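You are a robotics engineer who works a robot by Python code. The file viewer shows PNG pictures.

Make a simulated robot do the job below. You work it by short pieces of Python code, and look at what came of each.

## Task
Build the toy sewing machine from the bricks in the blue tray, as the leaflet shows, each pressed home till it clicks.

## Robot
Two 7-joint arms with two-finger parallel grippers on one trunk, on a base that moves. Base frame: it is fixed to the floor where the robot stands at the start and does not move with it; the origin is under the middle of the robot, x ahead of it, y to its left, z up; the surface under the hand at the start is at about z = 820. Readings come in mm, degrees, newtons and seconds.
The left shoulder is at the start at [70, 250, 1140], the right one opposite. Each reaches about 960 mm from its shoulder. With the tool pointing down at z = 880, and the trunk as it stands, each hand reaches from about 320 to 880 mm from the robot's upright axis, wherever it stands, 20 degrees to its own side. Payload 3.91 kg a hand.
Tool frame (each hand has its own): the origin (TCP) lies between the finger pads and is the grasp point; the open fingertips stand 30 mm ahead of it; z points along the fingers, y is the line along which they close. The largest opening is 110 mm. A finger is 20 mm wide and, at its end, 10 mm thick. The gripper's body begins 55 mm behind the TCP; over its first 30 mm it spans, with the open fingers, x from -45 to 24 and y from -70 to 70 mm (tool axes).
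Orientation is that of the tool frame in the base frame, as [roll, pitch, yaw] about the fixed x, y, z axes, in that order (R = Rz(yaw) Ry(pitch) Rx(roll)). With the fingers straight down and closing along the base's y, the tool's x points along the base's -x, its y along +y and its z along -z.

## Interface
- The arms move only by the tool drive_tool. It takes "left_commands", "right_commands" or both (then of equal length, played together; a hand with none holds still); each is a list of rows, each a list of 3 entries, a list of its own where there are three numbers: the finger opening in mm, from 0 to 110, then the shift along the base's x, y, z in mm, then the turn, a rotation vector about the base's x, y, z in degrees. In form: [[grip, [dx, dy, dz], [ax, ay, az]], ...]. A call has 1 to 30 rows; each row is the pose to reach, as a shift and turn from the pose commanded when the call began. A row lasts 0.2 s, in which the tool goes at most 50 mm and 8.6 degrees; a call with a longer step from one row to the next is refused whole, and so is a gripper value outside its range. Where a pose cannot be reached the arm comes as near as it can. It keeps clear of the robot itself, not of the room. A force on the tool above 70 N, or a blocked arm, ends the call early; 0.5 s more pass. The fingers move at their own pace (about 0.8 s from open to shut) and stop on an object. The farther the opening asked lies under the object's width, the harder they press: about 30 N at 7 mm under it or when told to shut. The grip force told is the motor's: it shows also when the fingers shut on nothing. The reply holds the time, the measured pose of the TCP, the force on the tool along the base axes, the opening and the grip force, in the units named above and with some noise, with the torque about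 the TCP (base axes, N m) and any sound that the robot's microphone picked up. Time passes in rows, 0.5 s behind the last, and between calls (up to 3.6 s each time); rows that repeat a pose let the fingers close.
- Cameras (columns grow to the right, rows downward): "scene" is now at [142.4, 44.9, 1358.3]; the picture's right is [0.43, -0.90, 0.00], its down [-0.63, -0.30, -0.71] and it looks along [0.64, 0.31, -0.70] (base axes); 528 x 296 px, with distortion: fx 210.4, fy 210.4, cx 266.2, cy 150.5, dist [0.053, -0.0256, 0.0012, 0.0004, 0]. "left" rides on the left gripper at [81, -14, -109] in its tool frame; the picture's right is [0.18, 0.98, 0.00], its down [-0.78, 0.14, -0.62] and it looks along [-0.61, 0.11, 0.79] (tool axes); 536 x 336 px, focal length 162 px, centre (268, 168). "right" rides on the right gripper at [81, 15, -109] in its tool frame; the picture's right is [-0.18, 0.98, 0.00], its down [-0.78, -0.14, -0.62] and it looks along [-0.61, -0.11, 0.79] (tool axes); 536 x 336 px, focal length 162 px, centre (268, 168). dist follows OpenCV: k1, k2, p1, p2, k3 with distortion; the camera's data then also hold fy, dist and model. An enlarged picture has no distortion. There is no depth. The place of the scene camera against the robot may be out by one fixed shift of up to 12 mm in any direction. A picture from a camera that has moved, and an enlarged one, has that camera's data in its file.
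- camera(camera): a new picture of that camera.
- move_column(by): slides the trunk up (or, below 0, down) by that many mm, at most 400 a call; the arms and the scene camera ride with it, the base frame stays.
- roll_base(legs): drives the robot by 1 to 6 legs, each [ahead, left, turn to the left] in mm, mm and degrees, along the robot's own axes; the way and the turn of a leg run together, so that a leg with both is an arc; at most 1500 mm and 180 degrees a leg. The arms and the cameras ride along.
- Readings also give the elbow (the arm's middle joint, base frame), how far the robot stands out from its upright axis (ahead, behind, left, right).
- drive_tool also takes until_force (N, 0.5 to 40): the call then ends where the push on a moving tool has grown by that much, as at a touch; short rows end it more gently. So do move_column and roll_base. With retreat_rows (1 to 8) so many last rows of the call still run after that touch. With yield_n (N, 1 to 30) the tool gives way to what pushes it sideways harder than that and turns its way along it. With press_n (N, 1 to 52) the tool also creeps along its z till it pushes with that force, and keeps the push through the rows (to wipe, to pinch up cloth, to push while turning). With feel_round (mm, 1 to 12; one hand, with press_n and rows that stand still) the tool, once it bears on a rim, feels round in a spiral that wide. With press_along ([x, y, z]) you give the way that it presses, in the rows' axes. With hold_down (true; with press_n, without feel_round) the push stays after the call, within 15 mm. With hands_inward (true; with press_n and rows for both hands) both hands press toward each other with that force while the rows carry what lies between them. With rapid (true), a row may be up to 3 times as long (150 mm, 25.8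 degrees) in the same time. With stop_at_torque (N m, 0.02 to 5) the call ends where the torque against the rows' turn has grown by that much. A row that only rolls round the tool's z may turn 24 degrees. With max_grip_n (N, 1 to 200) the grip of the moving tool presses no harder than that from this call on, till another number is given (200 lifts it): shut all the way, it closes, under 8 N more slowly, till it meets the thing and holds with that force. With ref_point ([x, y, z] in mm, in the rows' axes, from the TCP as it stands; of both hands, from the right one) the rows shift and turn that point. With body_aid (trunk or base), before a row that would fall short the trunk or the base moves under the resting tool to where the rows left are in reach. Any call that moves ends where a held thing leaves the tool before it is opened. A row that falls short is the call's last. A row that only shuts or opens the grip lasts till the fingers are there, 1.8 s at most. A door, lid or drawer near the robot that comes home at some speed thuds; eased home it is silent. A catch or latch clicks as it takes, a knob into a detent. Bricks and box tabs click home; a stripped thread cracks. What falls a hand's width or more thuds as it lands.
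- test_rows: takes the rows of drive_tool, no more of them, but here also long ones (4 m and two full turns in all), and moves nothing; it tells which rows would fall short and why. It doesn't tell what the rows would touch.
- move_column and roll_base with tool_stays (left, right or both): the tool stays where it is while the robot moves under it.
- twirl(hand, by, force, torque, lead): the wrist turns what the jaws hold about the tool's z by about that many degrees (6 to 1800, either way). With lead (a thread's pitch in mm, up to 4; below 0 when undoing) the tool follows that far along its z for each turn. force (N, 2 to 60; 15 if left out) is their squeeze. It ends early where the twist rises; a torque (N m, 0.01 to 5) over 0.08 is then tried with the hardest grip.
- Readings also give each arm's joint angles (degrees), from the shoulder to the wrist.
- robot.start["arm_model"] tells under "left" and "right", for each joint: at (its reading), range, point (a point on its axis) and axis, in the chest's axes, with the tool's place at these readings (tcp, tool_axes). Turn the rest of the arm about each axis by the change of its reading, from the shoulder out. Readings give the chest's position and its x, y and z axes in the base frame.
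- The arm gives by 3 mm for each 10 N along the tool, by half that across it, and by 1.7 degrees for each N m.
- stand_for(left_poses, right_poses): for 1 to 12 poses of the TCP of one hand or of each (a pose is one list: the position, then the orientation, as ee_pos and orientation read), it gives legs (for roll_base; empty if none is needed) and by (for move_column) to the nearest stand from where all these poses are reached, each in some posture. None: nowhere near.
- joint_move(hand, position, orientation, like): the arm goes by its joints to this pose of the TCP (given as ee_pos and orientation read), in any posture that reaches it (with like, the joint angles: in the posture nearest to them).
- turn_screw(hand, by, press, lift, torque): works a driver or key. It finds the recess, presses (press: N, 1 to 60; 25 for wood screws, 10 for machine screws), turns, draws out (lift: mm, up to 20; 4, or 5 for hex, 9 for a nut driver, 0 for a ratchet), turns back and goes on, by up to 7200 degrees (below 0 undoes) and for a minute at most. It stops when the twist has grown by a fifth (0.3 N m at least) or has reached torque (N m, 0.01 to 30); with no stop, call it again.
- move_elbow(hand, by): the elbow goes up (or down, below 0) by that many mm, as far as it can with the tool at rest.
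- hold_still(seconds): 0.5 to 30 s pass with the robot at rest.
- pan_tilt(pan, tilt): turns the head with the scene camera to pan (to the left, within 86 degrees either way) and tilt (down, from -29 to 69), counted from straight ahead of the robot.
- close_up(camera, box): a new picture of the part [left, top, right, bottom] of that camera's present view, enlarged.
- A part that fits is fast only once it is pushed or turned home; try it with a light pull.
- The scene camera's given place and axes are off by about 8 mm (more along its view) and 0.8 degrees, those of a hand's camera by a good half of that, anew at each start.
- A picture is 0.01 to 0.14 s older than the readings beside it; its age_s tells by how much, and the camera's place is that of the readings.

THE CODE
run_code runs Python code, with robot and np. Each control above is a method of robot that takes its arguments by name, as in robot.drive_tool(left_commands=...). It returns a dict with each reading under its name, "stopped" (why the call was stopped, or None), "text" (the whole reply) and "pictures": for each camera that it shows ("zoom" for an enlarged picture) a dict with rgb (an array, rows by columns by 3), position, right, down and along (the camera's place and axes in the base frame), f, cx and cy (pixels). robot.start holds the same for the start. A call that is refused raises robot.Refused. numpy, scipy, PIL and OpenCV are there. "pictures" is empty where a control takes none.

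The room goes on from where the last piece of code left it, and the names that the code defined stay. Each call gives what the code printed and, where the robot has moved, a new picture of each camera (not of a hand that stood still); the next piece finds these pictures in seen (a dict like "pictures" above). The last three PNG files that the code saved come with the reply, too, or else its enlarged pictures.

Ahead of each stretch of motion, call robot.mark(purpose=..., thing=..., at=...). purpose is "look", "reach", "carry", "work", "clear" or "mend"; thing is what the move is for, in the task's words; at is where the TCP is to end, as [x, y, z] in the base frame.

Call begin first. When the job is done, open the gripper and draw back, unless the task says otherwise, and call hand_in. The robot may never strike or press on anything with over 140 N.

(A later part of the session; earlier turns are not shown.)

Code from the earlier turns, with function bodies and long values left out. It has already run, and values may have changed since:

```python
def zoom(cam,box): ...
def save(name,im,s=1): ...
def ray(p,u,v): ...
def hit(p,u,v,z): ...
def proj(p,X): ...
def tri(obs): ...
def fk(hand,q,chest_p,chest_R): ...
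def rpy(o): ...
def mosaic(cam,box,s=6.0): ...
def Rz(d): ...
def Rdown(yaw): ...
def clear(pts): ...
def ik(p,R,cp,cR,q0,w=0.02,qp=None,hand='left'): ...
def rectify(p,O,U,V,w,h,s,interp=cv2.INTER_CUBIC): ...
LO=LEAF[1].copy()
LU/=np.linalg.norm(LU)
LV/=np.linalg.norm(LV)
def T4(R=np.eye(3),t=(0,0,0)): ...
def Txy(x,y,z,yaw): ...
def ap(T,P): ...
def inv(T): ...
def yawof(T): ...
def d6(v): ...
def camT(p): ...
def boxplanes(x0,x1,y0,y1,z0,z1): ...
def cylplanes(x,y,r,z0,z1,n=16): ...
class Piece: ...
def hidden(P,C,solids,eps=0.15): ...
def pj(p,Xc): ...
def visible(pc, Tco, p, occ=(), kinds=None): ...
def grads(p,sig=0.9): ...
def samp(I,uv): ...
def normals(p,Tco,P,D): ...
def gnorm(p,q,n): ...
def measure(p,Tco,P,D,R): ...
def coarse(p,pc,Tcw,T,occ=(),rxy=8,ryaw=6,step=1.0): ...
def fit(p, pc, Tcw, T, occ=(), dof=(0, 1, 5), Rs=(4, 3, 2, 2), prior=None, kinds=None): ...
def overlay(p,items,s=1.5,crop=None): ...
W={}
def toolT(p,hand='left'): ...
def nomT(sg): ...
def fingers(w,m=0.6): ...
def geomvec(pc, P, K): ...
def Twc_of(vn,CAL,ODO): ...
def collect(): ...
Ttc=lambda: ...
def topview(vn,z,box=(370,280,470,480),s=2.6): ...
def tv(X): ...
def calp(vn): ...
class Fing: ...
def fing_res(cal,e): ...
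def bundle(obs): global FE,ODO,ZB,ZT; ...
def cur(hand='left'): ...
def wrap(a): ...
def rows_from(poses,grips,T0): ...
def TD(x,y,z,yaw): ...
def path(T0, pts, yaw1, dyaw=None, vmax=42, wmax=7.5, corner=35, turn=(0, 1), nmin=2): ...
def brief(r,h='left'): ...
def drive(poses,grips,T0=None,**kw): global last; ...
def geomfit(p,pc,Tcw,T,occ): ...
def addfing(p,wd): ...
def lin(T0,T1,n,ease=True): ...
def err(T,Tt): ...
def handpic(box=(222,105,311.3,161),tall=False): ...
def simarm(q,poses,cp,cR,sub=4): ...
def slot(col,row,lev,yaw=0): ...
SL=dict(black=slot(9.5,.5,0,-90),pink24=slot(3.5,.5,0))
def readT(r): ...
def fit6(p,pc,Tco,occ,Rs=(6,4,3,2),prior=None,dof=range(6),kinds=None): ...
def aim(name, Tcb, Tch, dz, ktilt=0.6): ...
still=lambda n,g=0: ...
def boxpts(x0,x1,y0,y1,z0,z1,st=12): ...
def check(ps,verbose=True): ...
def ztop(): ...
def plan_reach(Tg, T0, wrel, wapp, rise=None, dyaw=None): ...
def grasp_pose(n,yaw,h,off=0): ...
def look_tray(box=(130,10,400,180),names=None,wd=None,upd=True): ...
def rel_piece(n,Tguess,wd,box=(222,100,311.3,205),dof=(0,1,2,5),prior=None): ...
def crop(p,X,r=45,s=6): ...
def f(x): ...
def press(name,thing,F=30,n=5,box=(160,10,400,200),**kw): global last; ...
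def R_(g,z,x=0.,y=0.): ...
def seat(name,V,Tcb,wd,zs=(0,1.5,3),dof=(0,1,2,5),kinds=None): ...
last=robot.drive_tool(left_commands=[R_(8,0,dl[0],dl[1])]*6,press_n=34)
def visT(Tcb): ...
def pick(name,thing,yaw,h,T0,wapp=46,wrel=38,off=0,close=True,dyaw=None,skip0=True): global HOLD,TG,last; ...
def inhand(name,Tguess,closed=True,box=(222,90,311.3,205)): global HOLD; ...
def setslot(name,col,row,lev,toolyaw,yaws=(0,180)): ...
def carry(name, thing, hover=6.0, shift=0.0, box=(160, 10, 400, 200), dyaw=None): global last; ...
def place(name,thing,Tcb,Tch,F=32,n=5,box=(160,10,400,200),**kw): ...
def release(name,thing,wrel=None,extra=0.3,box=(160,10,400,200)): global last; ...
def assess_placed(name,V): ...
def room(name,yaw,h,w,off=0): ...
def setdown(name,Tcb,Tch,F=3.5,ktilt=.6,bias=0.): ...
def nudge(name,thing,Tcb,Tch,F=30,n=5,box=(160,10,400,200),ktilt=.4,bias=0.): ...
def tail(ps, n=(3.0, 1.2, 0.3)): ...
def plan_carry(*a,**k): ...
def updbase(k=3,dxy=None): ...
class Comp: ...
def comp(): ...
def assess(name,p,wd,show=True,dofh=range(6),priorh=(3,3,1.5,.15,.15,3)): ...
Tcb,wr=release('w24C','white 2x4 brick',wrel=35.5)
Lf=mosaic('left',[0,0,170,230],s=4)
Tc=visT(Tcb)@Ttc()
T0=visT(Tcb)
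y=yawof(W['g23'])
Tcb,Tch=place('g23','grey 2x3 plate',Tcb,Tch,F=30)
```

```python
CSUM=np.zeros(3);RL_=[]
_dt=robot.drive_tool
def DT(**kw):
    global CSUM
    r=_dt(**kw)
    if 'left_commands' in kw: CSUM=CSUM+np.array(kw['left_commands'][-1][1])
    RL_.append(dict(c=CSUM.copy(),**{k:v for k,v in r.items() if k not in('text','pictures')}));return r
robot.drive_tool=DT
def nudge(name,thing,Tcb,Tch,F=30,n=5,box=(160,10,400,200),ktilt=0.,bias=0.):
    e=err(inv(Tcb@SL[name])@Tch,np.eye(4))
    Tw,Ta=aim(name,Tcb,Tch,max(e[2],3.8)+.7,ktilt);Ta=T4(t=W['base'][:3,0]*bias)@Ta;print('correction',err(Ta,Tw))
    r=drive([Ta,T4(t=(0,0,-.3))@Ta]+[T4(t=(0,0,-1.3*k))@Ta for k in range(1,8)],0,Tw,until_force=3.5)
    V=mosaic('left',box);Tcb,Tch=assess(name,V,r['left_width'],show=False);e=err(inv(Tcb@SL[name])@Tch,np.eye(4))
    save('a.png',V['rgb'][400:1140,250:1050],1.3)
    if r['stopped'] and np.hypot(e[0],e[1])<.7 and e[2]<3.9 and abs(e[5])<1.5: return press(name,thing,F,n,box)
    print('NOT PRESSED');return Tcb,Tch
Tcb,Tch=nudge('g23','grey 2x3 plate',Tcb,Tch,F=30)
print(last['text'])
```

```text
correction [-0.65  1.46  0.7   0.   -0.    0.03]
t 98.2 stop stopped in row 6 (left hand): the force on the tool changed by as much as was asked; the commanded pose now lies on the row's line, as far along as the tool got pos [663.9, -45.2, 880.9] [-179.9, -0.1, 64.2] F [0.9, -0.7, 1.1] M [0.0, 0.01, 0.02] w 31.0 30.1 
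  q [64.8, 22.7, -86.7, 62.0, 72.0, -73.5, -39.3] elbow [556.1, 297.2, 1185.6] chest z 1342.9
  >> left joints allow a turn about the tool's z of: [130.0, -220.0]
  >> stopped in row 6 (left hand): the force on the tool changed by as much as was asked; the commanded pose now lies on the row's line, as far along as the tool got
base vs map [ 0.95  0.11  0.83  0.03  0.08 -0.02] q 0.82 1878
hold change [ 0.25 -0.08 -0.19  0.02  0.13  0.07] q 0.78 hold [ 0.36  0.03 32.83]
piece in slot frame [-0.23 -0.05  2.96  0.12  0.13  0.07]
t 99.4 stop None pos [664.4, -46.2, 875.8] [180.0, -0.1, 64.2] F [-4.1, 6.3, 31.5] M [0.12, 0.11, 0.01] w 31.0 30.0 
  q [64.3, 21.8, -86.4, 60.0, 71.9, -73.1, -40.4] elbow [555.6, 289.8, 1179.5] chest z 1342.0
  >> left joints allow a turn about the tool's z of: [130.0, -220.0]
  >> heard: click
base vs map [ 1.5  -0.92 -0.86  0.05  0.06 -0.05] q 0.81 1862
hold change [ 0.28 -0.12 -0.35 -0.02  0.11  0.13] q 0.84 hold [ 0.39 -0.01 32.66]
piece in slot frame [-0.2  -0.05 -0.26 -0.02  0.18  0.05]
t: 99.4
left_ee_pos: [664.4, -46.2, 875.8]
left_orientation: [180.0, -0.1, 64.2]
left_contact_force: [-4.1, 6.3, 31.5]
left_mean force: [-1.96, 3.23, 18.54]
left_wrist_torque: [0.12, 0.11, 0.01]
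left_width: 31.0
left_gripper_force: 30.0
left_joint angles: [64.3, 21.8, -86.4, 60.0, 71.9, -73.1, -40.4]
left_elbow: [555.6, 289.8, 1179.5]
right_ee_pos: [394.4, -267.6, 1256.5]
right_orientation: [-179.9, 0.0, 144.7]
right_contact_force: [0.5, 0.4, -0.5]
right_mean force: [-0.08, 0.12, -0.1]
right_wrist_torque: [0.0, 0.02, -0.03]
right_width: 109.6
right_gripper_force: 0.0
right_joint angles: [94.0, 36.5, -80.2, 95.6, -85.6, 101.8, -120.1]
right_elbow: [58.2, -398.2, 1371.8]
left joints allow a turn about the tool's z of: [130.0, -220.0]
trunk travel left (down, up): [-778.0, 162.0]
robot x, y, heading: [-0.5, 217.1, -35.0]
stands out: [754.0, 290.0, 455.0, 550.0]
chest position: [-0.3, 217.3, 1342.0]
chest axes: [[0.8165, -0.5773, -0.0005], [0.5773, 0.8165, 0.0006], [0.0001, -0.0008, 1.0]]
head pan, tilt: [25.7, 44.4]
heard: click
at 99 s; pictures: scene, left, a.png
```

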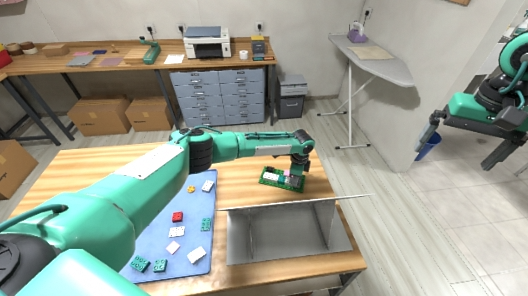

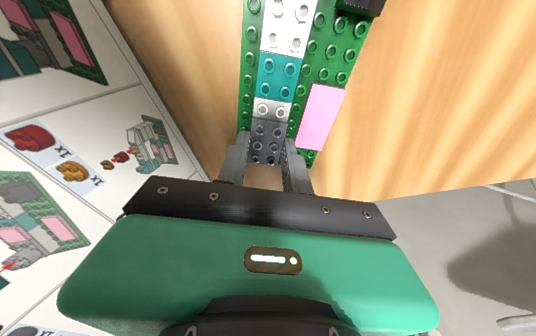

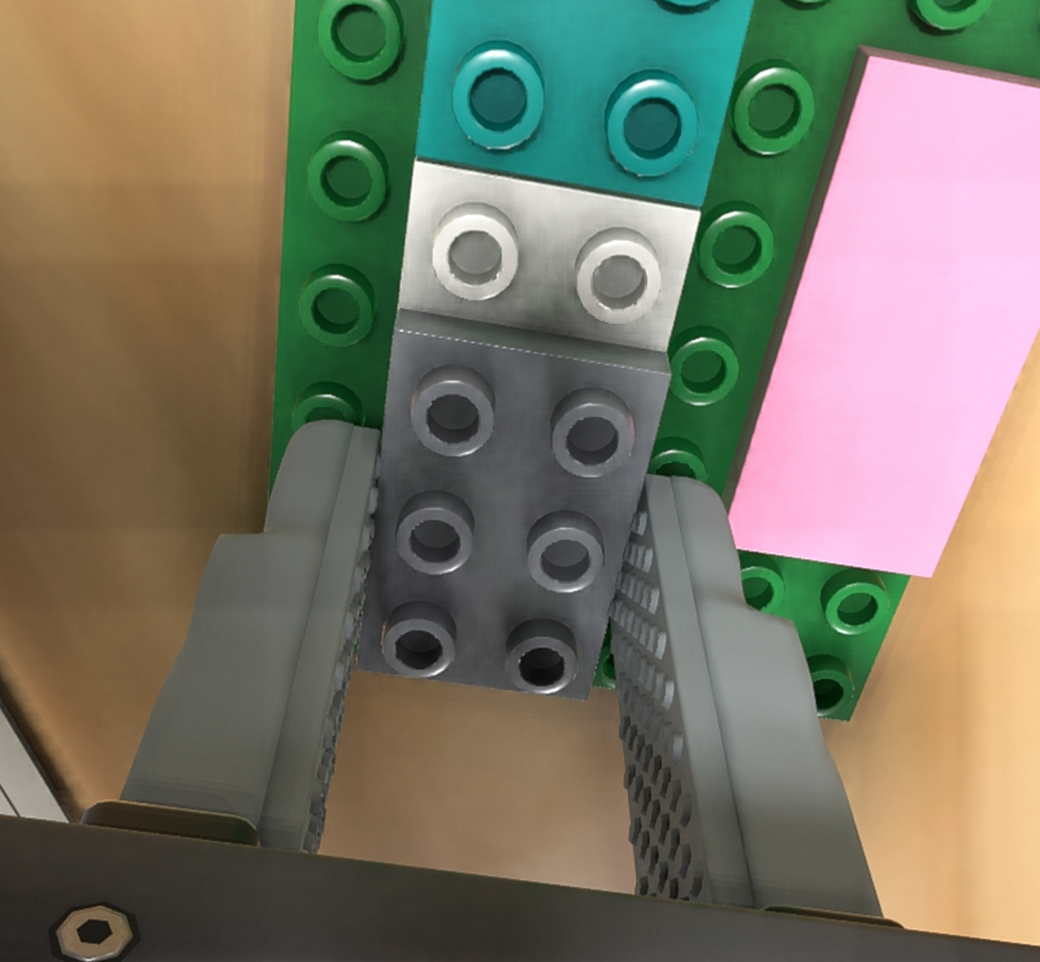

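```python
Tcb,wr=release('g23','grey 2x3 plate');updbase(4)
T0=visT(Tcb)
y=yawof(W['pink22'])+90
if room('pink22',y,2.0,44)>5: T=pick('pink22','pink 2x2 tile',y,2.0,T0,wapp=44,wrel=wr)
```

```text
t 100.5 stop None pos [664.0, -45.8, 875.7] [-179.9, -0.1, 64.2] F [-0.1, 0.0, -0.4] M [-0.02, 0.03, 0.01] w 38.8 0.1 
  q [64.3, 22.6, -86.2, 61.7, 71.5, -73.4, -39.5] elbow [554.0, 296.6, 1183.4] chest z 1342.9
  >> left joints allow a turn about the tool's z of: [130.0, -220.0]
base vs map [ 2.06 -1.34 -0.85  0.06  0.1  -0.08] q 0.82 2284
g23 on its seat [ 0.05  0.01  0.11  0.    0.   -0.06] q 0.85 412
base [702.75  -1.65 818.57] 64.65
pink22 46 room [(np.float64(2.9), 't22B'), (np.float64(6.3), 'wp23')]
at 101 s; pictures: scene, left, 629_zoom.png, 630_zoom.png, 631_zoom.png
```

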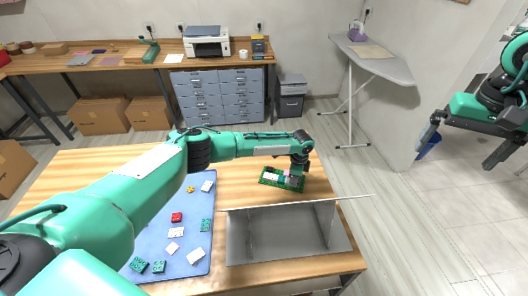

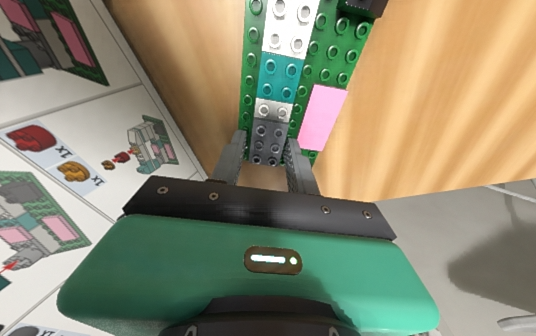

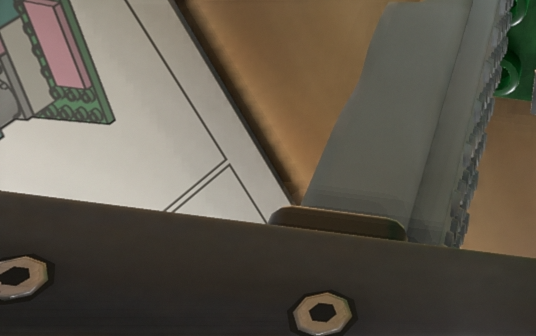

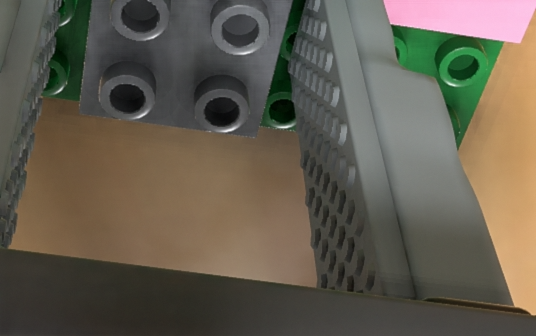

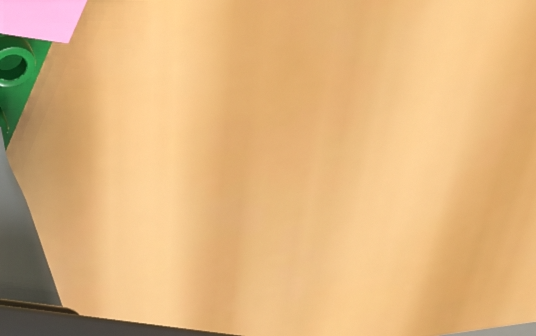

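```python
y=yawof(W['pink22'])+180
if room('pink22',y,2.0,43)>4.5: T=pick('pink22','pink 2x2 tile',y,2.0,T0,wapp=43,wrel=wr)
```

```text
pink22 136 room [(np.float64(8.4), 'wp23'), (np.float64(25.7), 't22B')]
18 rows; arm clearance 157 gripper clearance 35 joint margins [103.  46.  54.  17.  92.  39. 127.] max dq 8 end q [ 37.  85. -93. 122.  49. -48.  45.] [ 457.  686. 1303.]
t 104.7 stop None pos [480.9, 420.8, 855.4] [-179.8, 0.2, 136.3] F [-0.3, 0.8, 8.8] M [-0.03, 0.08, -0.02] w 30.8 29.6 
  q [32.9, 85.3, -88.6, 122.1, 48.6, -48.3, 44.5] elbow [453.9, 687.8, 1303.3] chest z 1344.0
  >> left joints allow a turn about the tool's z of: [220.0, -120.0]
reading - aim [ 0.47 -0.18  0.88 -0.28 -0.01 -0.09]
pink22 in tool [ 1.23 -0.05 31.78] [ 179.98   -0.18 -179.92] q 0.79 vs plan [ 1.23 -0.05 -0.22]
at 105 s; pictures: scene, left, a.png
```

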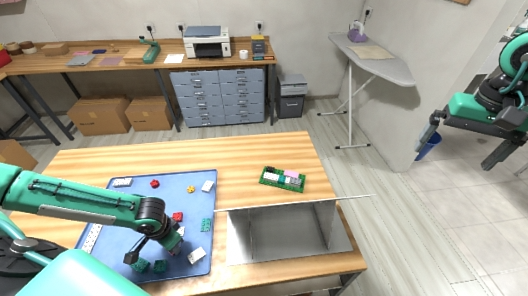

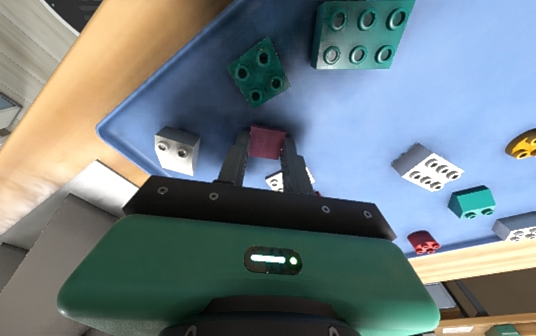

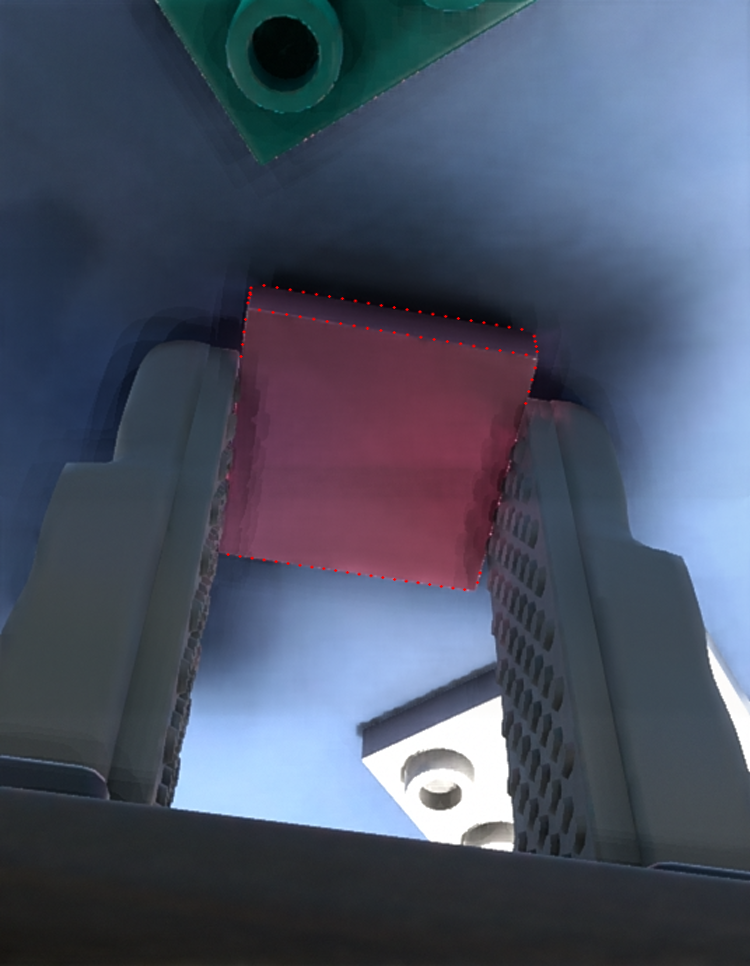

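```python
setslot('pink22',4.5,3.5,3,64.5,yaws=(0,90,180,270))
Tcb,Tch=carry('pink22','pink 2x2 tile',hover=7,shift=3)
```

```text
19 rows; arm clearance 157 gripper clearance 35 joint margins [100.  50.  59.  17.  93.  37. 129.] max dq 9 end q [ 62.  27. -82.  64.  70. -75. -42.] [ 562.  328. 1178.]
t 108.9 stop None pos [682.2, -9.2, 888.0] [179.9, 0.1, 64.8] F [-0.9, 0.0, -0.7] M [0.02, 0.0, 0.04] w 30.8 30.1 
  q [64.4, 28.0, -85.3, 66.0, 71.8, -73.8, -40.2] elbow [567.3, 332.3, 1189.0] chest z 1344.0
  >> left joints allow a turn about the tool's z of: [130.0, -220.0]
base vs map [-0.46 -0.96 -0.06 -0.01  0.17 -0.14] q 0.8 2455
hold change [ 0.09 -0.04 -0.27 -0.02 -0.02  0.03] q 0.99 hold [ 1.32 -0.09 31.51]
piece in slot frame [-2.61  0.57 12.32  0.25  0.14  0.18]
vision - aim [ 0.2  -0.72  0.65 -0.12 -0.22  0.21]
at 109 s; pictures: scene, left, a.png
```

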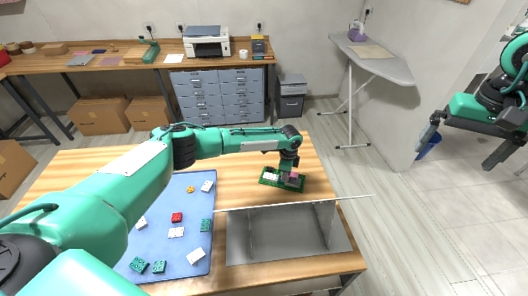

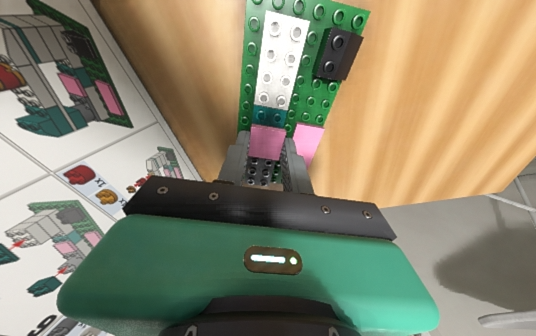

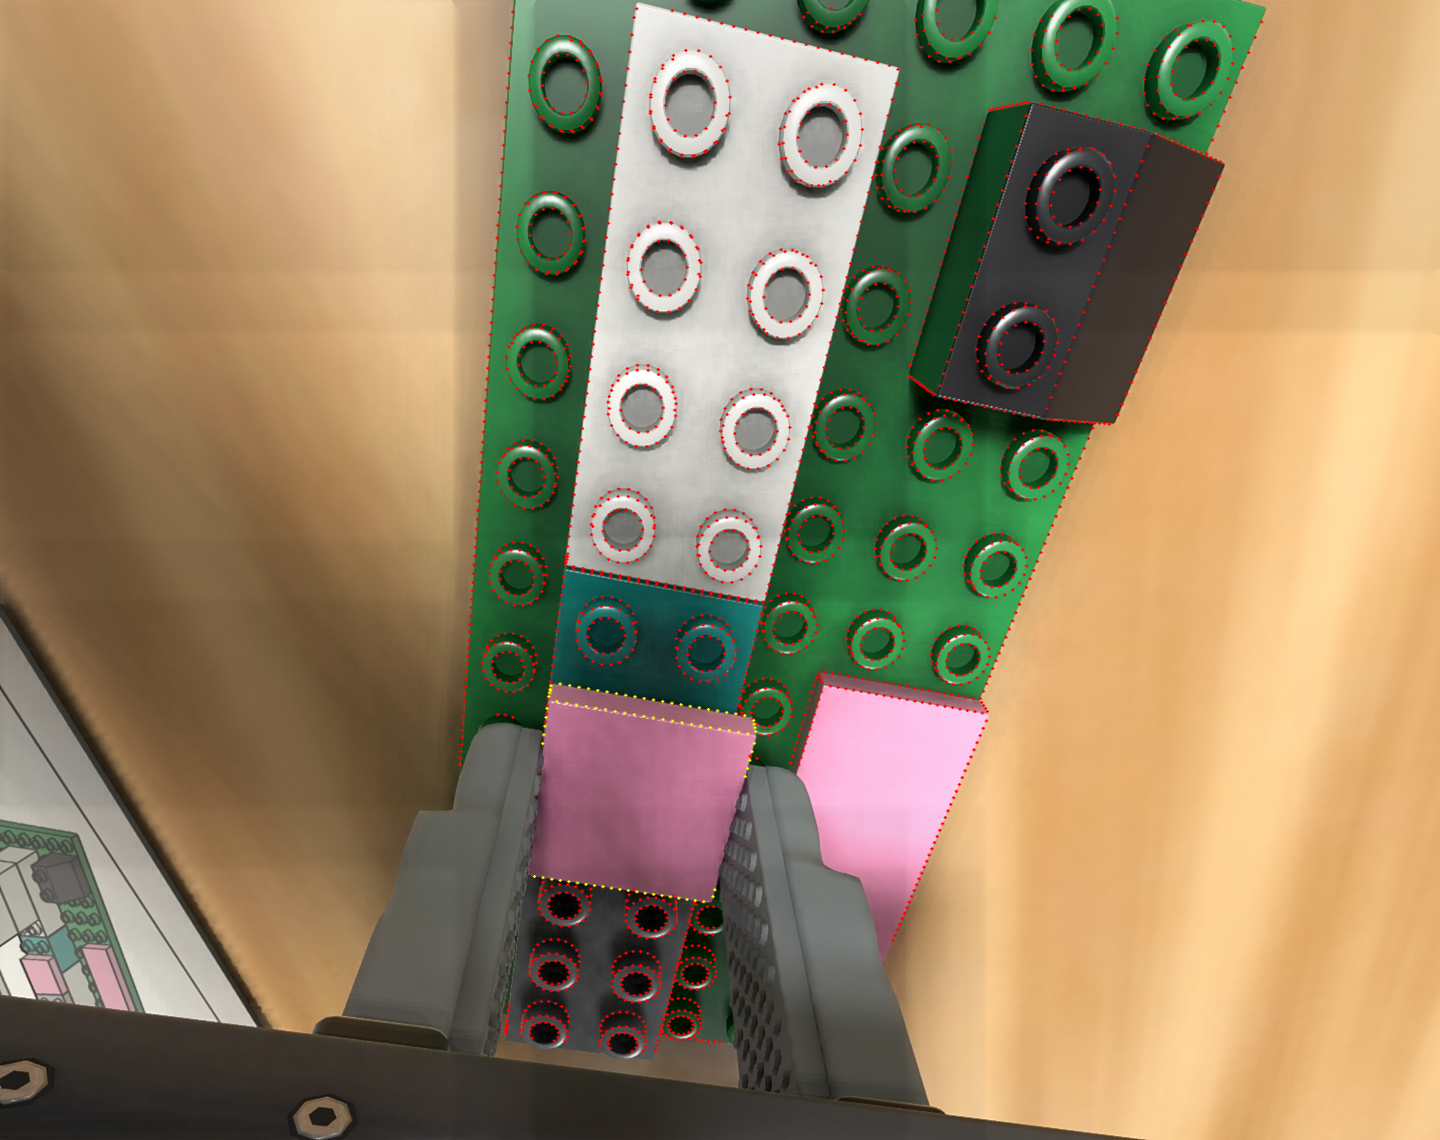

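```python
Tcb,Tch=place('pink22','pink 2x2 tile',Tcb,Tch,F=28,bias=.4,ktilt=.4)
```

```text
correction [-1.42 -1.75 -5.52 -0.01  0.12 -0.18]
t 110.7 stop stopped in row 6 (left hand): the force on the tool changed by as much as was asked; the commanded pose now lies on the row's line, as far along as the tool got pos [681.4, -9.7, 879.4] [179.9, 0.1, 64.8] F [-1.0, -0.2, -0.6] M [0.02, -0.01, 0.02] w 30.8 29.7 
  q [63.8, 27.4, -85.3, 64.9, 71.5, -73.2, -40.5] elbow [564.0, 327.8, 1184.8] chest z 1343.9
  >> left joints allow a turn about the tool's z of: [130.0, -220.0]
  >> stopped in row 6 (left hand): the force on the tool changed by as much as was asked; the commanded pose now lies on the row's line, as far along as the tool got
base vs map [ 0.34  0.6  -0.18  0.06  0.32  0.02] q 0.79 2368
hold change [-0.03  0.01 -0.06 -0.02 -0.04  0.02] q 1.0 hold [ 1.21 -0.03 31.72]
piece in slot frame [-0.01 -0.04  3.58  0.42  0.12  0.04]
t 111.8 stop None pos [682.7, -8.5, 875.5] [-179.9, 0.1, 64.7] F [-0.4, 5.8, 27.5] M [0.21, 0.19, -0.03] w 30.8 29.7 
  q [63.3, 26.4, -84.9, 62.7, 71.7, -73.0, -42.1] elbow [565.4, 320.7, 1179.9] chest z 1343.6
  >> left joints allow a turn about the tool's z of: [130.0, -220.0]
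  >> heard: click
base vs map [ 1.67  1.94 -0.5  -0.    0.06  0.23] q 0.78 2289
hold change [-0.06  0.01  0.03 -0.02  0.01 -0.04] q 1.0 hold [ 1.17 -0.04 31.81]
piece in slot frame [ 0.08 -0.04  0.   -0.04  0.11 -0.22]
at 112 s; pictures: scene, left, a.png
```

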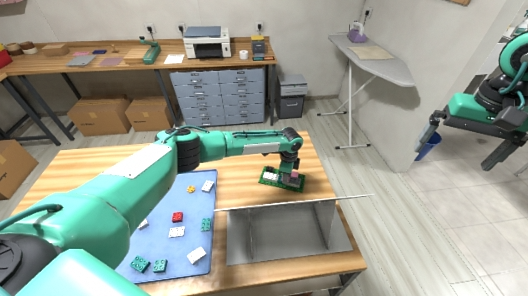

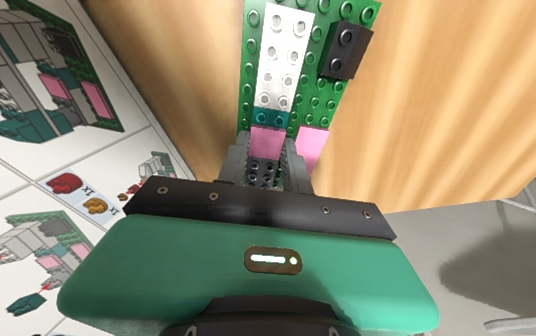

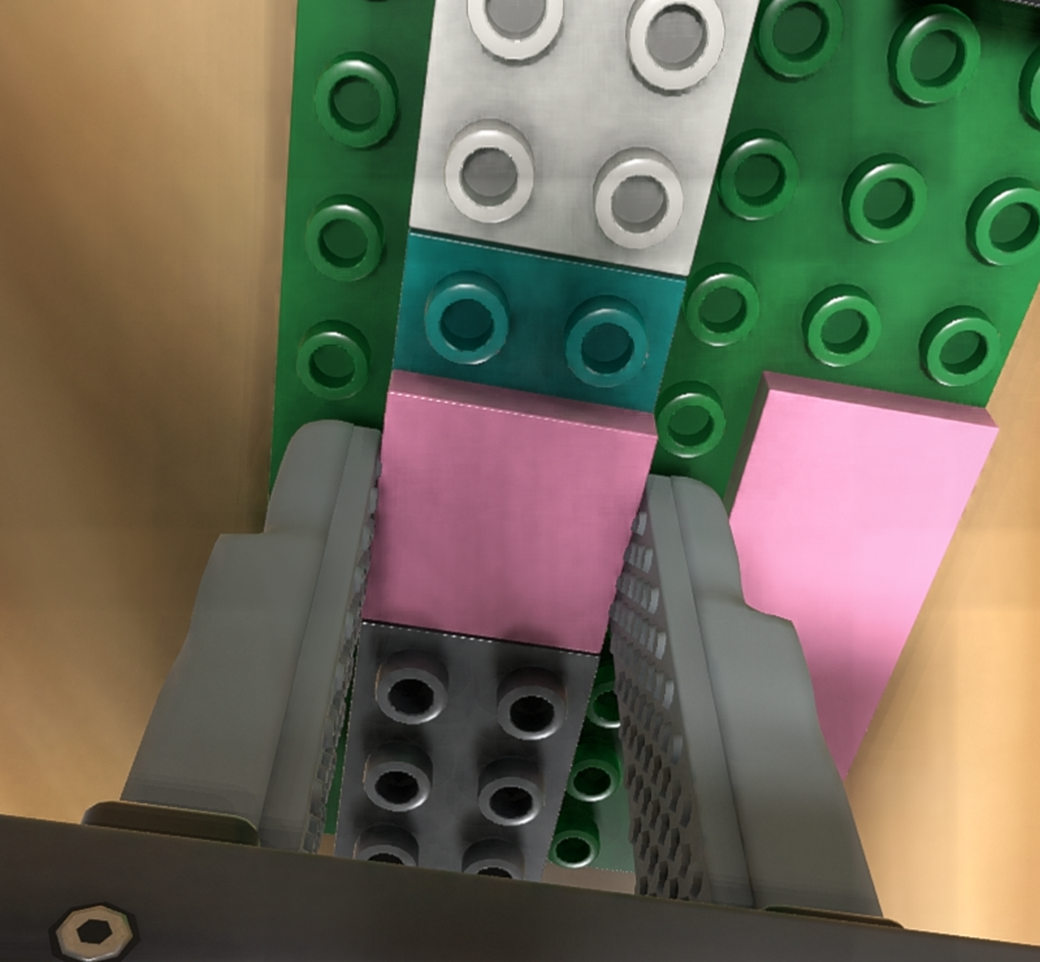

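```python
Tcb,wr=release('pink22','pink 2x2 tile');updbase(4)
T0=visT(Tcb)
y=yawof(W['w23A'])
if room('w23A',y,6,46)>5: T=pick('w23A','white 2x3 brick',y,6,T0,wapp=46,wrel=wr)
```

```text
t 112.9 stop None pos [682.2, -10.2, 876.4] [-179.7, 0.2, 64.6] F [0.3, 0.6, -0.3] M [0.01, -0.03, 0.0] w 38.7 0.0 
  q [63.3, 26.8, -84.8, 63.8, 71.5, -73.2, -41.5] elbow [563.3, 325.8, 1179.3] chest z 1343.5
  >> left joints allow a turn about the tool's z of: [130.0, -220.0]
base vs map [ 1.82 -0.52  1.37 -0.03  0.23  0.09] q 0.8 2508
pink22 on its seat [ 0.01 -0.03  0.13  0.    0.   -0.28] q 0.97 119
base [703.59  -1.38 818.61] 64.7
w23A 31 room [(np.float64(50.2), 'yelA'), (np.float64(69.4), 'red22')]
18 rows; arm clearance 170 gripper clearance 71 joint margins [105.  50.  49.  36.  85.  39.  72.] max dq 7 end q [ 46.  92. -98. 102.  77. -38. -99.] [ 433.  706. 1341.]
t 118.3 stop None pos [592.9, 542.3, 858.9] [179.9, 0.3, 30.9] F [-0.3, -0.6, 0.5] M [-0.01, -0.02, -0.01] w 30.4 29.9 
  q [42.1, 92.6, -94.4, 102.5, 77.5, -38.6, -98.2] elbow [433.3, 710.0, 1341.9] chest z 1345.0
  >> left joints allow a turn about the tool's z of: [70.0, -270.0]
reading - aim [ 1.71 -0.55  0.38 -0.24  0.21  0.32]
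w23A in tool [-2.26  0.   36.41] [-179.77   -0.21   -0.18] q 0.79 vs plan [-2.26  0.    0.41]
at 118 s; pictures: scene, left, a.png
```

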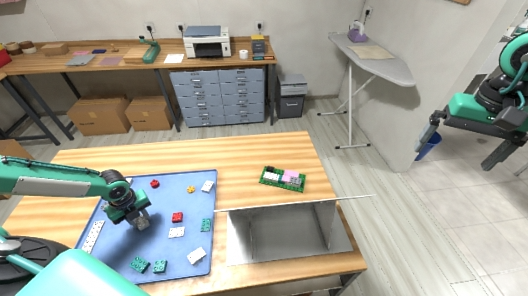

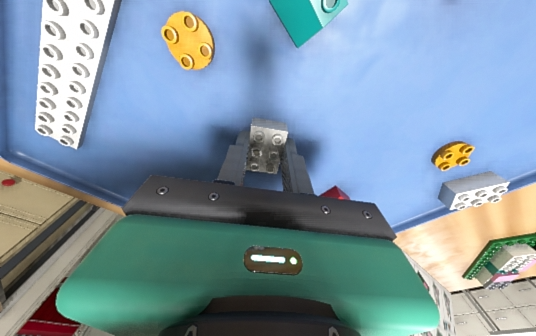

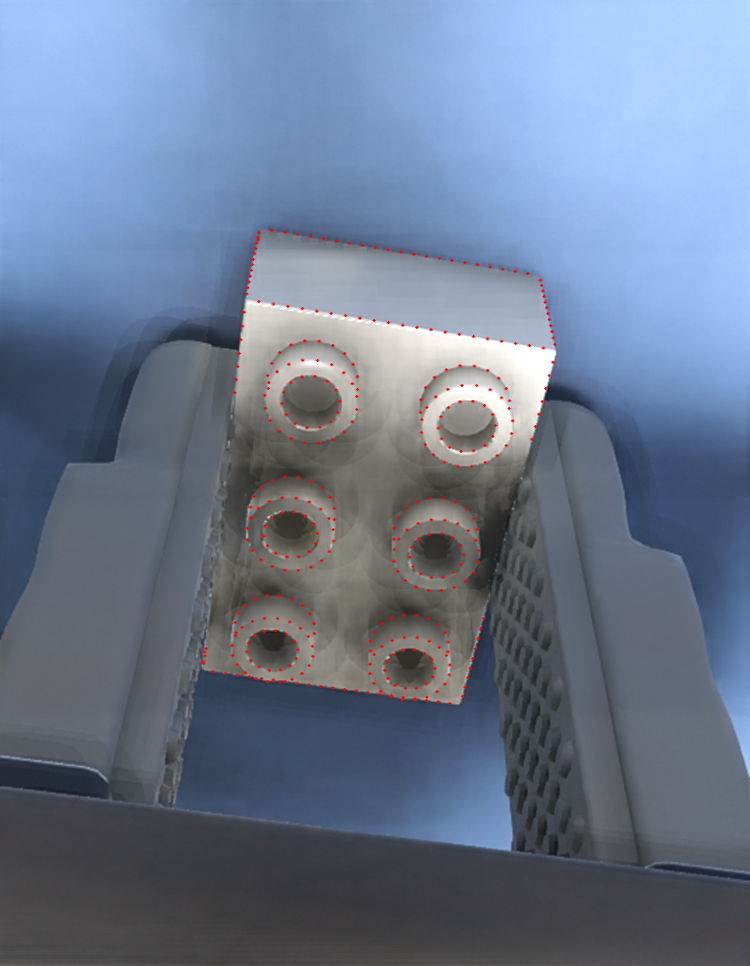

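```python
setslot('w23A',9,3.5,3,64.5)
Tcb,Tch=carry('w23A','white 2x3 brick',hover=5,box=(160,30,400,220))
```

```text
19 rows; arm clearance 193 gripper clearance 77 joint margins [108.  50.  53.  36.  85.  39.  73.] max dq 7 end q [ 61.  35. -81.  68.  71. -74. -46.] [ 569.  382. 1186.]
t 123.0 stop None pos [715.3, 56.7, 889.5] [179.9, 0.1, 64.4] F [-1.3, 1.0, -0.4] M [-0.02, 0.02, 0.0] w 30.4 30.2 
  q [63.1, 35.9, -83.4, 69.6, 72.5, -73.3, -45.4] elbow [573.2, 388.8, 1193.9] chest z 1342.9
  >> left joints allow a turn about the tool's z of: [120.0, -220.0]
base vs map [ 1.57 -2.53 -0.41 -0.11  0.11  0.2 ] q 0.83 1205
hold change [ 0.08 -0.06 -0.08  0.01 -0.06  0.07] q 0.88 hold [-2.19 -0.05 36.33]
piece in slot frame [ 0.84  0.56  9.5   0.1   0.23 -0.4 ]
vision - aim [-0.03  0.98  0.01 -0.02 -0.16 -0.33]
at 123 s; pictures: scene, left, a.png
```

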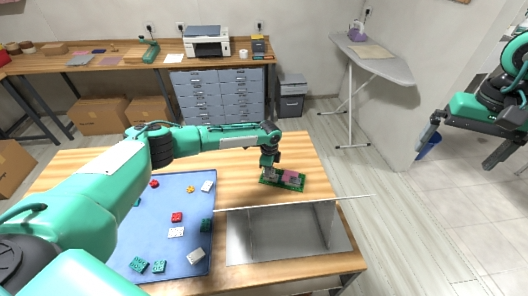

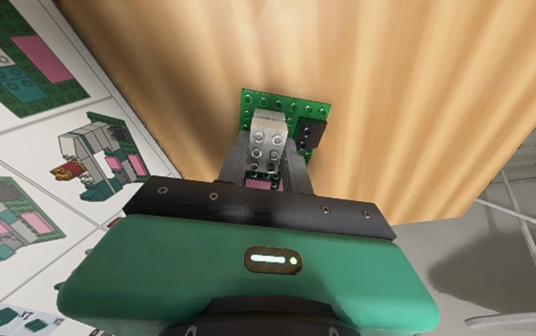

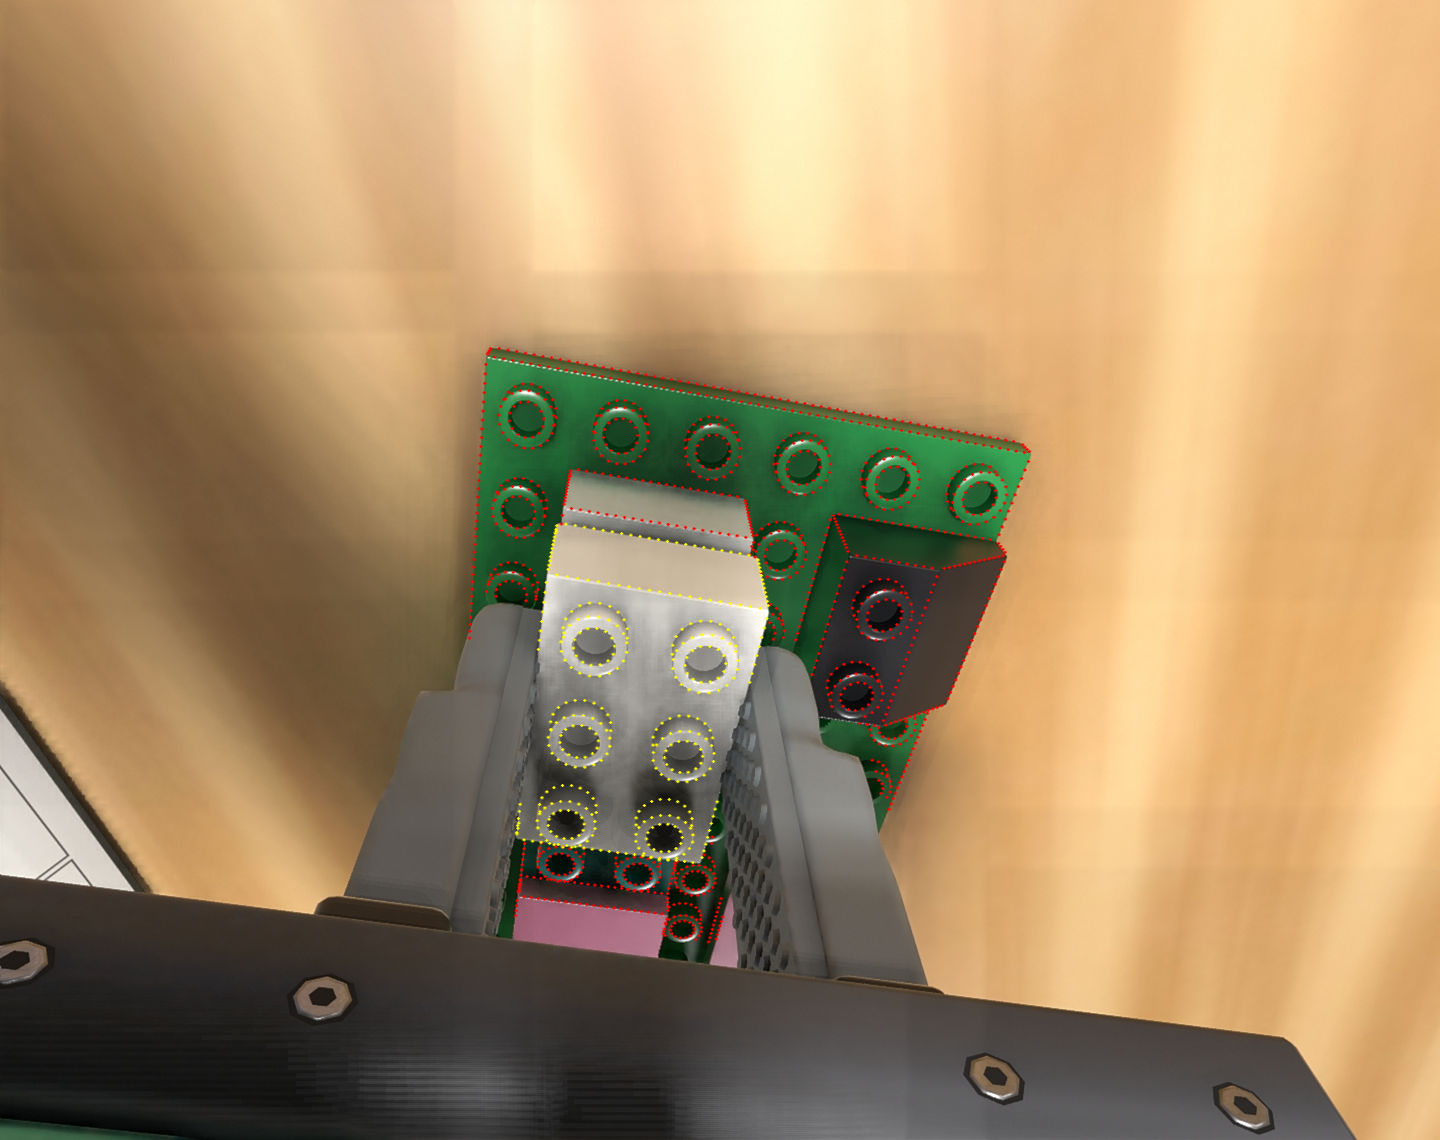

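```python
def setdown(name,Tcb,Tch,F=3.5,ktilt=.5,bias=0.,pre=(0,0)):
    e=err(inv(Tcb@SL[name])@Tch,np.eye(4));z0=e[2];lat=np.hypot(e[0],e[1]);zl=min(z0-.5,6.8)
    Tw,Ta=aim(name,Tcb,Tch,zl,ktilt);Ta=T4(t=W['base'][:3,0]*bias+[pre[0],pre[1],0])@Ta
    print('correction',err(Ta,Tw))
    ps=lin(Tw,Ta,1+int(lat>1.5)+int(lat>4 or z0>14))
    ps+=[T4(t=(0,0,-z))@Ta for z in np.cumsum([.7 if lat>4 else 1.2]+[1.4]*7)]
    return drive(ps,0,Tw,until_force=F)
Tcb,Tch=place('w23A','white 2x3 brick',Tcb,Tch,F=30,pre=(0,.6))
```

```text
correction [ 0.07 -0.45 -2.69  0.08 -0.09  0.4 ]
t 124.7 stop stopped in row 6 (left hand): the force on the tool changed by as much as was asked; the commanded pose now lies on the row's line, as far along as the tool got pos [713.0, 56.1, 884.9] [179.9, 0.2, 64.8] F [-0.1, 0.0, 0.3] M [-0.01, -0.02, -0.01] w 30.4 30.2 
  q [62.7, 35.4, -83.4, 68.9, 72.2, -73.0, -45.1] elbow [571.8, 386.0, 1190.1] chest z 1342.9
  >> left joints allow a turn about the tool's z of: [120.0, -220.0]
  >> stopped in row 6 (left hand): the force on the tool changed by as much as was asked; the commanded pose now lies on the row's line, as far along as the tool got
base vs map [-0.06 -1.94  0.31 -0.21  0.13  0.09] q 0.82 1210
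hold change [ 0.09 -0.05 -0.11  0.01 -0.08  0.08] q 0.88 hold [-2.18 -0.05 36.3 ]
piece in slot frame [-0.64  0.73  4.31  0.11  0.24  0.11]
NOT PRESSED
at 125 s; pictures: scene, left, a.png
```

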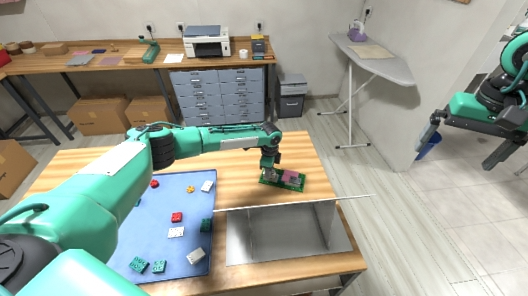

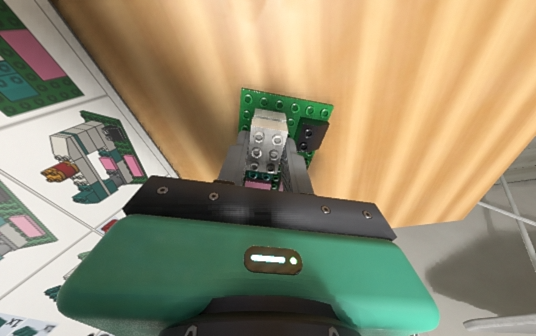

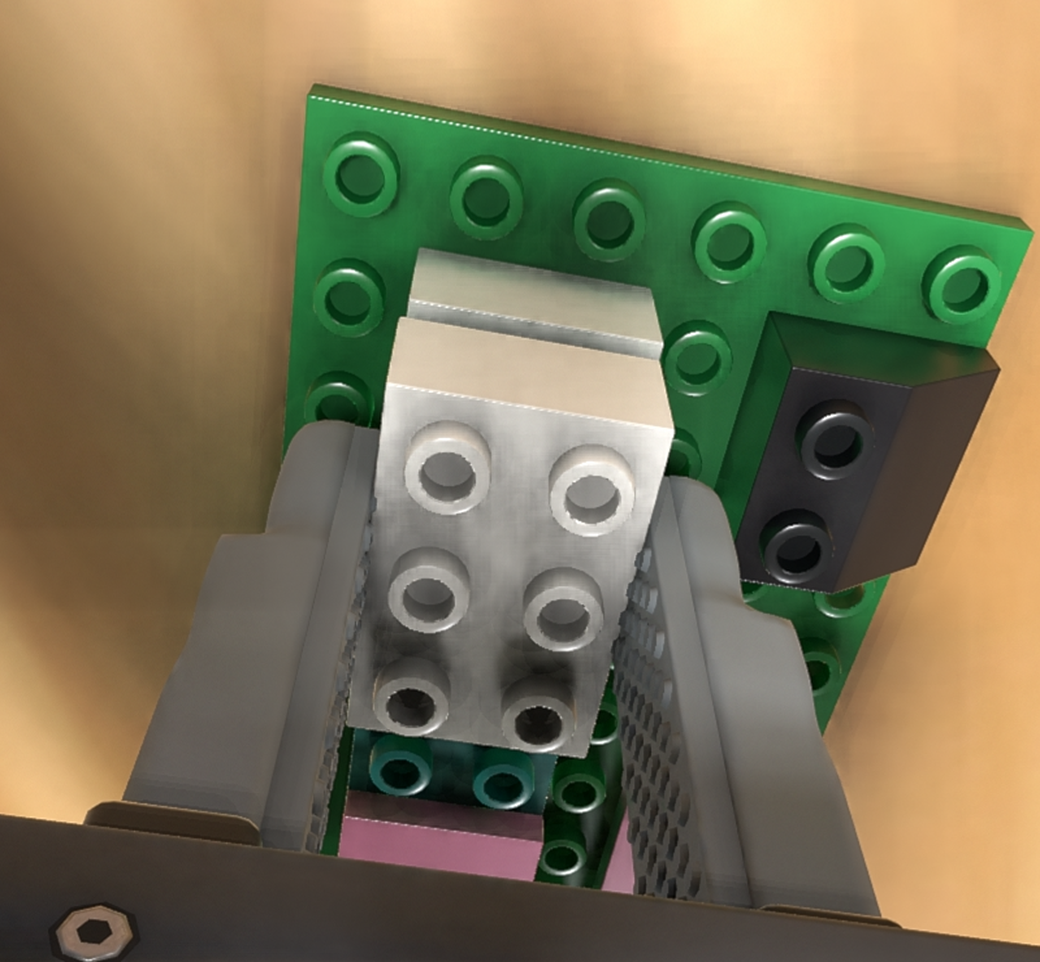

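```python
Tcb,Tch=nudge('w23A','white 2x3 brick',Tcb,Tch,F=30)
```

```text
correction [ 0.94  0.27  0.7   0.   -0.   -0.11]
t 126.3 stop stopped in row 5 (left hand): the force on the tool changed by as much as was asked; the commanded pose now lies on the row's line, as far along as the tool got pos [714.6, 55.8, 884.0] [179.9, 0.2, 64.8] F [-0.5, 0.4, 0.7] M [-0.01, 0.01, -0.02] w 30.4 30.1 
  q [62.6, 35.4, -83.3, 68.6, 72.2, -72.9, -45.4] elbow [573.8, 385.5, 1192.1] chest z 1342.9
  >> left joints allow a turn about the tool's z of: [120.0, -220.0]
  >> stopped in row 5 (left hand): the force on the tool changed by as much as was asked; the commanded pose now lies on the row's line, as far along as the tool got
base vs map [ 0.72 -2.42  0.28 -0.21  0.09  0.14] q 0.82 1185
hold change [ 0.09 -0.06 -0.11  0.02 -0.08  0.09] q 0.89 hold [-2.18 -0.06 36.3 ]
piece in slot frame [-0.1   0.01  3.45  0.16  0.25  0.04]
t 127.5 stop None pos [715.8, 57.3, 879.7] [179.8, 0.2, 64.8] F [-2.9, 4.0, 30.0] M [0.19, 0.18, -0.06] w 30.4 29.8 
  q [62.1, 34.6, -83.0, 67.0, 72.2, -72.5, -46.3] elbow [570.9, 377.9, 1184.3] chest z 1342.9
  >> left joints allow a turn about the tool's z of: [120.0, -270.0]
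  >> heard: click
base vs map [ 1.93 -0.91 -0.77 -0.18  0.02  0.12] q 0.8 1180
hold change [ 0.13 -0.09 -0.21  0.04 -0.07  0.1 ] q 0.85 hold [-2.14 -0.08 36.2 ]
piece in slot frame [-0.04 -0.02  0.24  0.13  0.32  0.05]
at 128 s; pictures: scene, left, a.png
```

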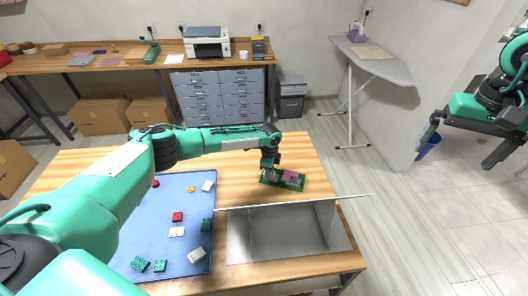

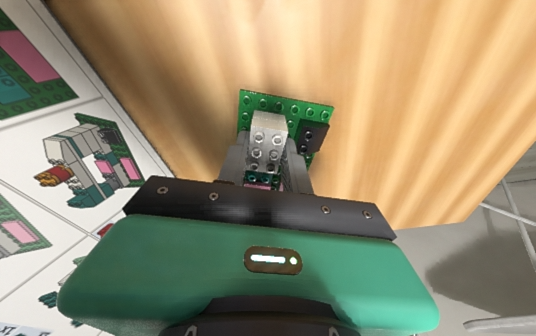

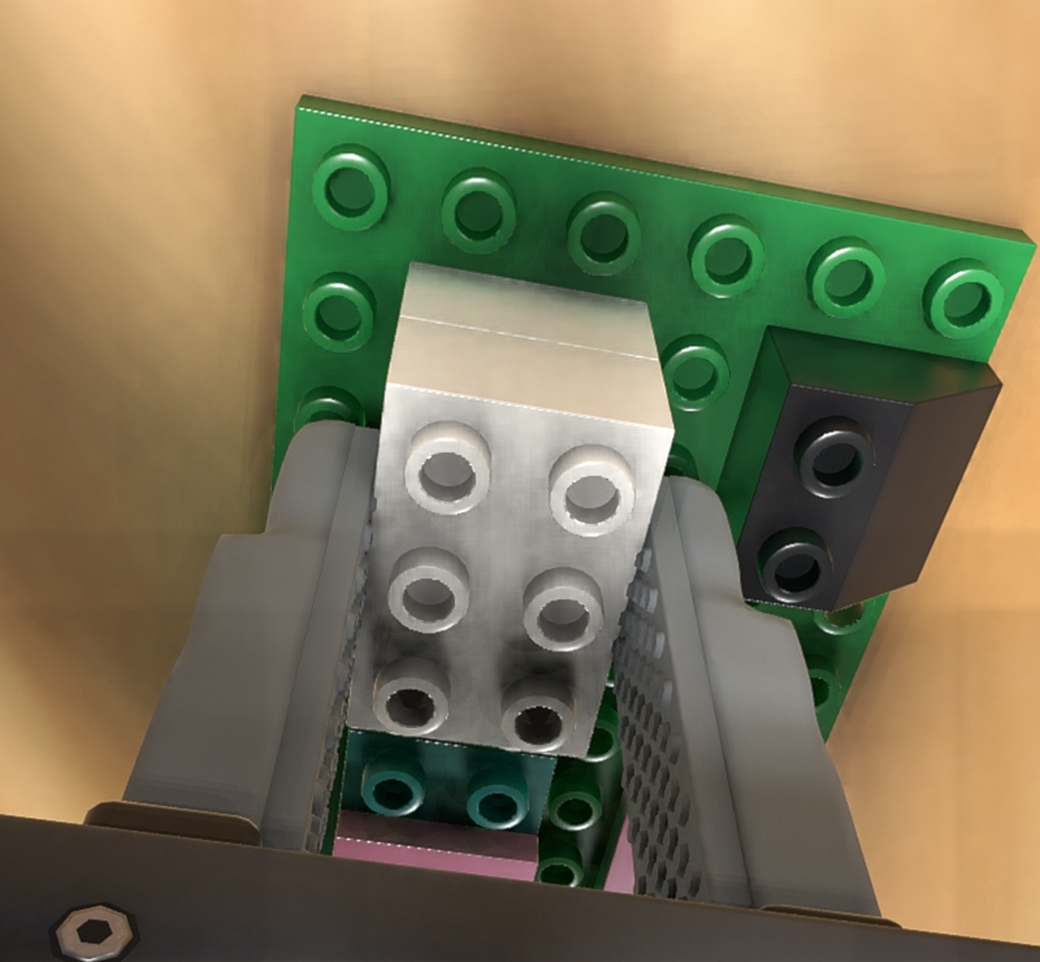

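```python
Tcb,wr=release('w23A','white 2x3 brick');updbase(4)
T0=visT(Tcb)
def tail(ps,n=(7.,4.2,2.4,1.2,.5,.15)):
    E=ps[-1];k=len(ps)-1
    while k>0 and ps[k-1][2,3]-E[2,3]<n[0]+3 and np.linalg.norm(ps[k-1][:2,3]-E[:2,3])<1: k-=1
    return ps[:k]+[T4(t=(0,0,z))@E for z in n]+[E]
y=yawof(W['greyR'])+180
if room('greyR',y,5,46)>5: T=pick('greyR','round grey brick',y,5,T0,wapp=46,wrel=wr)
```

```text
t 128.7 stop None pos [714.5, 56.5, 880.4] [-180.0, 0.0, 64.9] F [-1.0, -0.2, -0.4] M [0.0, 0.04, -0.02] w 38.6 0.0 
  q [62.1, 35.1, -82.9, 68.4, 71.8, -73.0, -45.3] elbow [570.2, 382.6, 1186.8] chest z 1342.0
  >> left joints allow a turn about the tool's z of: [120.0, -270.0]
base vs map [ 1.08 -1.93  0.08 -0.08  0.12  0.32] q 0.82 1665
w23A on its seat [0.2  0.01 0.4  0.   0.   0.  ] q 0.91 427
base [704.51  -3.18 818.61] 64.87
greyR 60 room [(np.float64(18.7), 'w210'), (np.float64(46.2), 'yelA')]
20 rows; arm clearance 199 gripper clearance 100 joint margins [106.  51.  50.  48.  53.  39.  61.] max dq 8 end q [  43.   91.  -97.   75.  111.  -39. -111.] [ 439.  702. 1332.]
t 134.3 stop None pos [678.3, 680.4, 859.4] [180.0, 0.4, 60.2] F [0.1, 0.3, 0.6] M [-0.01, -0.03, 0.0] w 30.5 30.5 
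  q [39.5, 91.6, -93.0, 76.1, 110.2, -39.2, -109.8] elbow [435.1, 705.2, 1333.7] chest z 1341.1
  >> left joints allow a turn about the tool's z of: [60.0, -280.0]
reading - aim [ 2.13 -1.84  1.88 -0.35  0.2   0.26]
greyR in tool [-2.09  0.11 37.48] [-179.94   -0.11 -179.54] q 0.7 vs plan [-2.09  0.11  2.48]
at 134 s; pictures: scene, right, left, a.png
```

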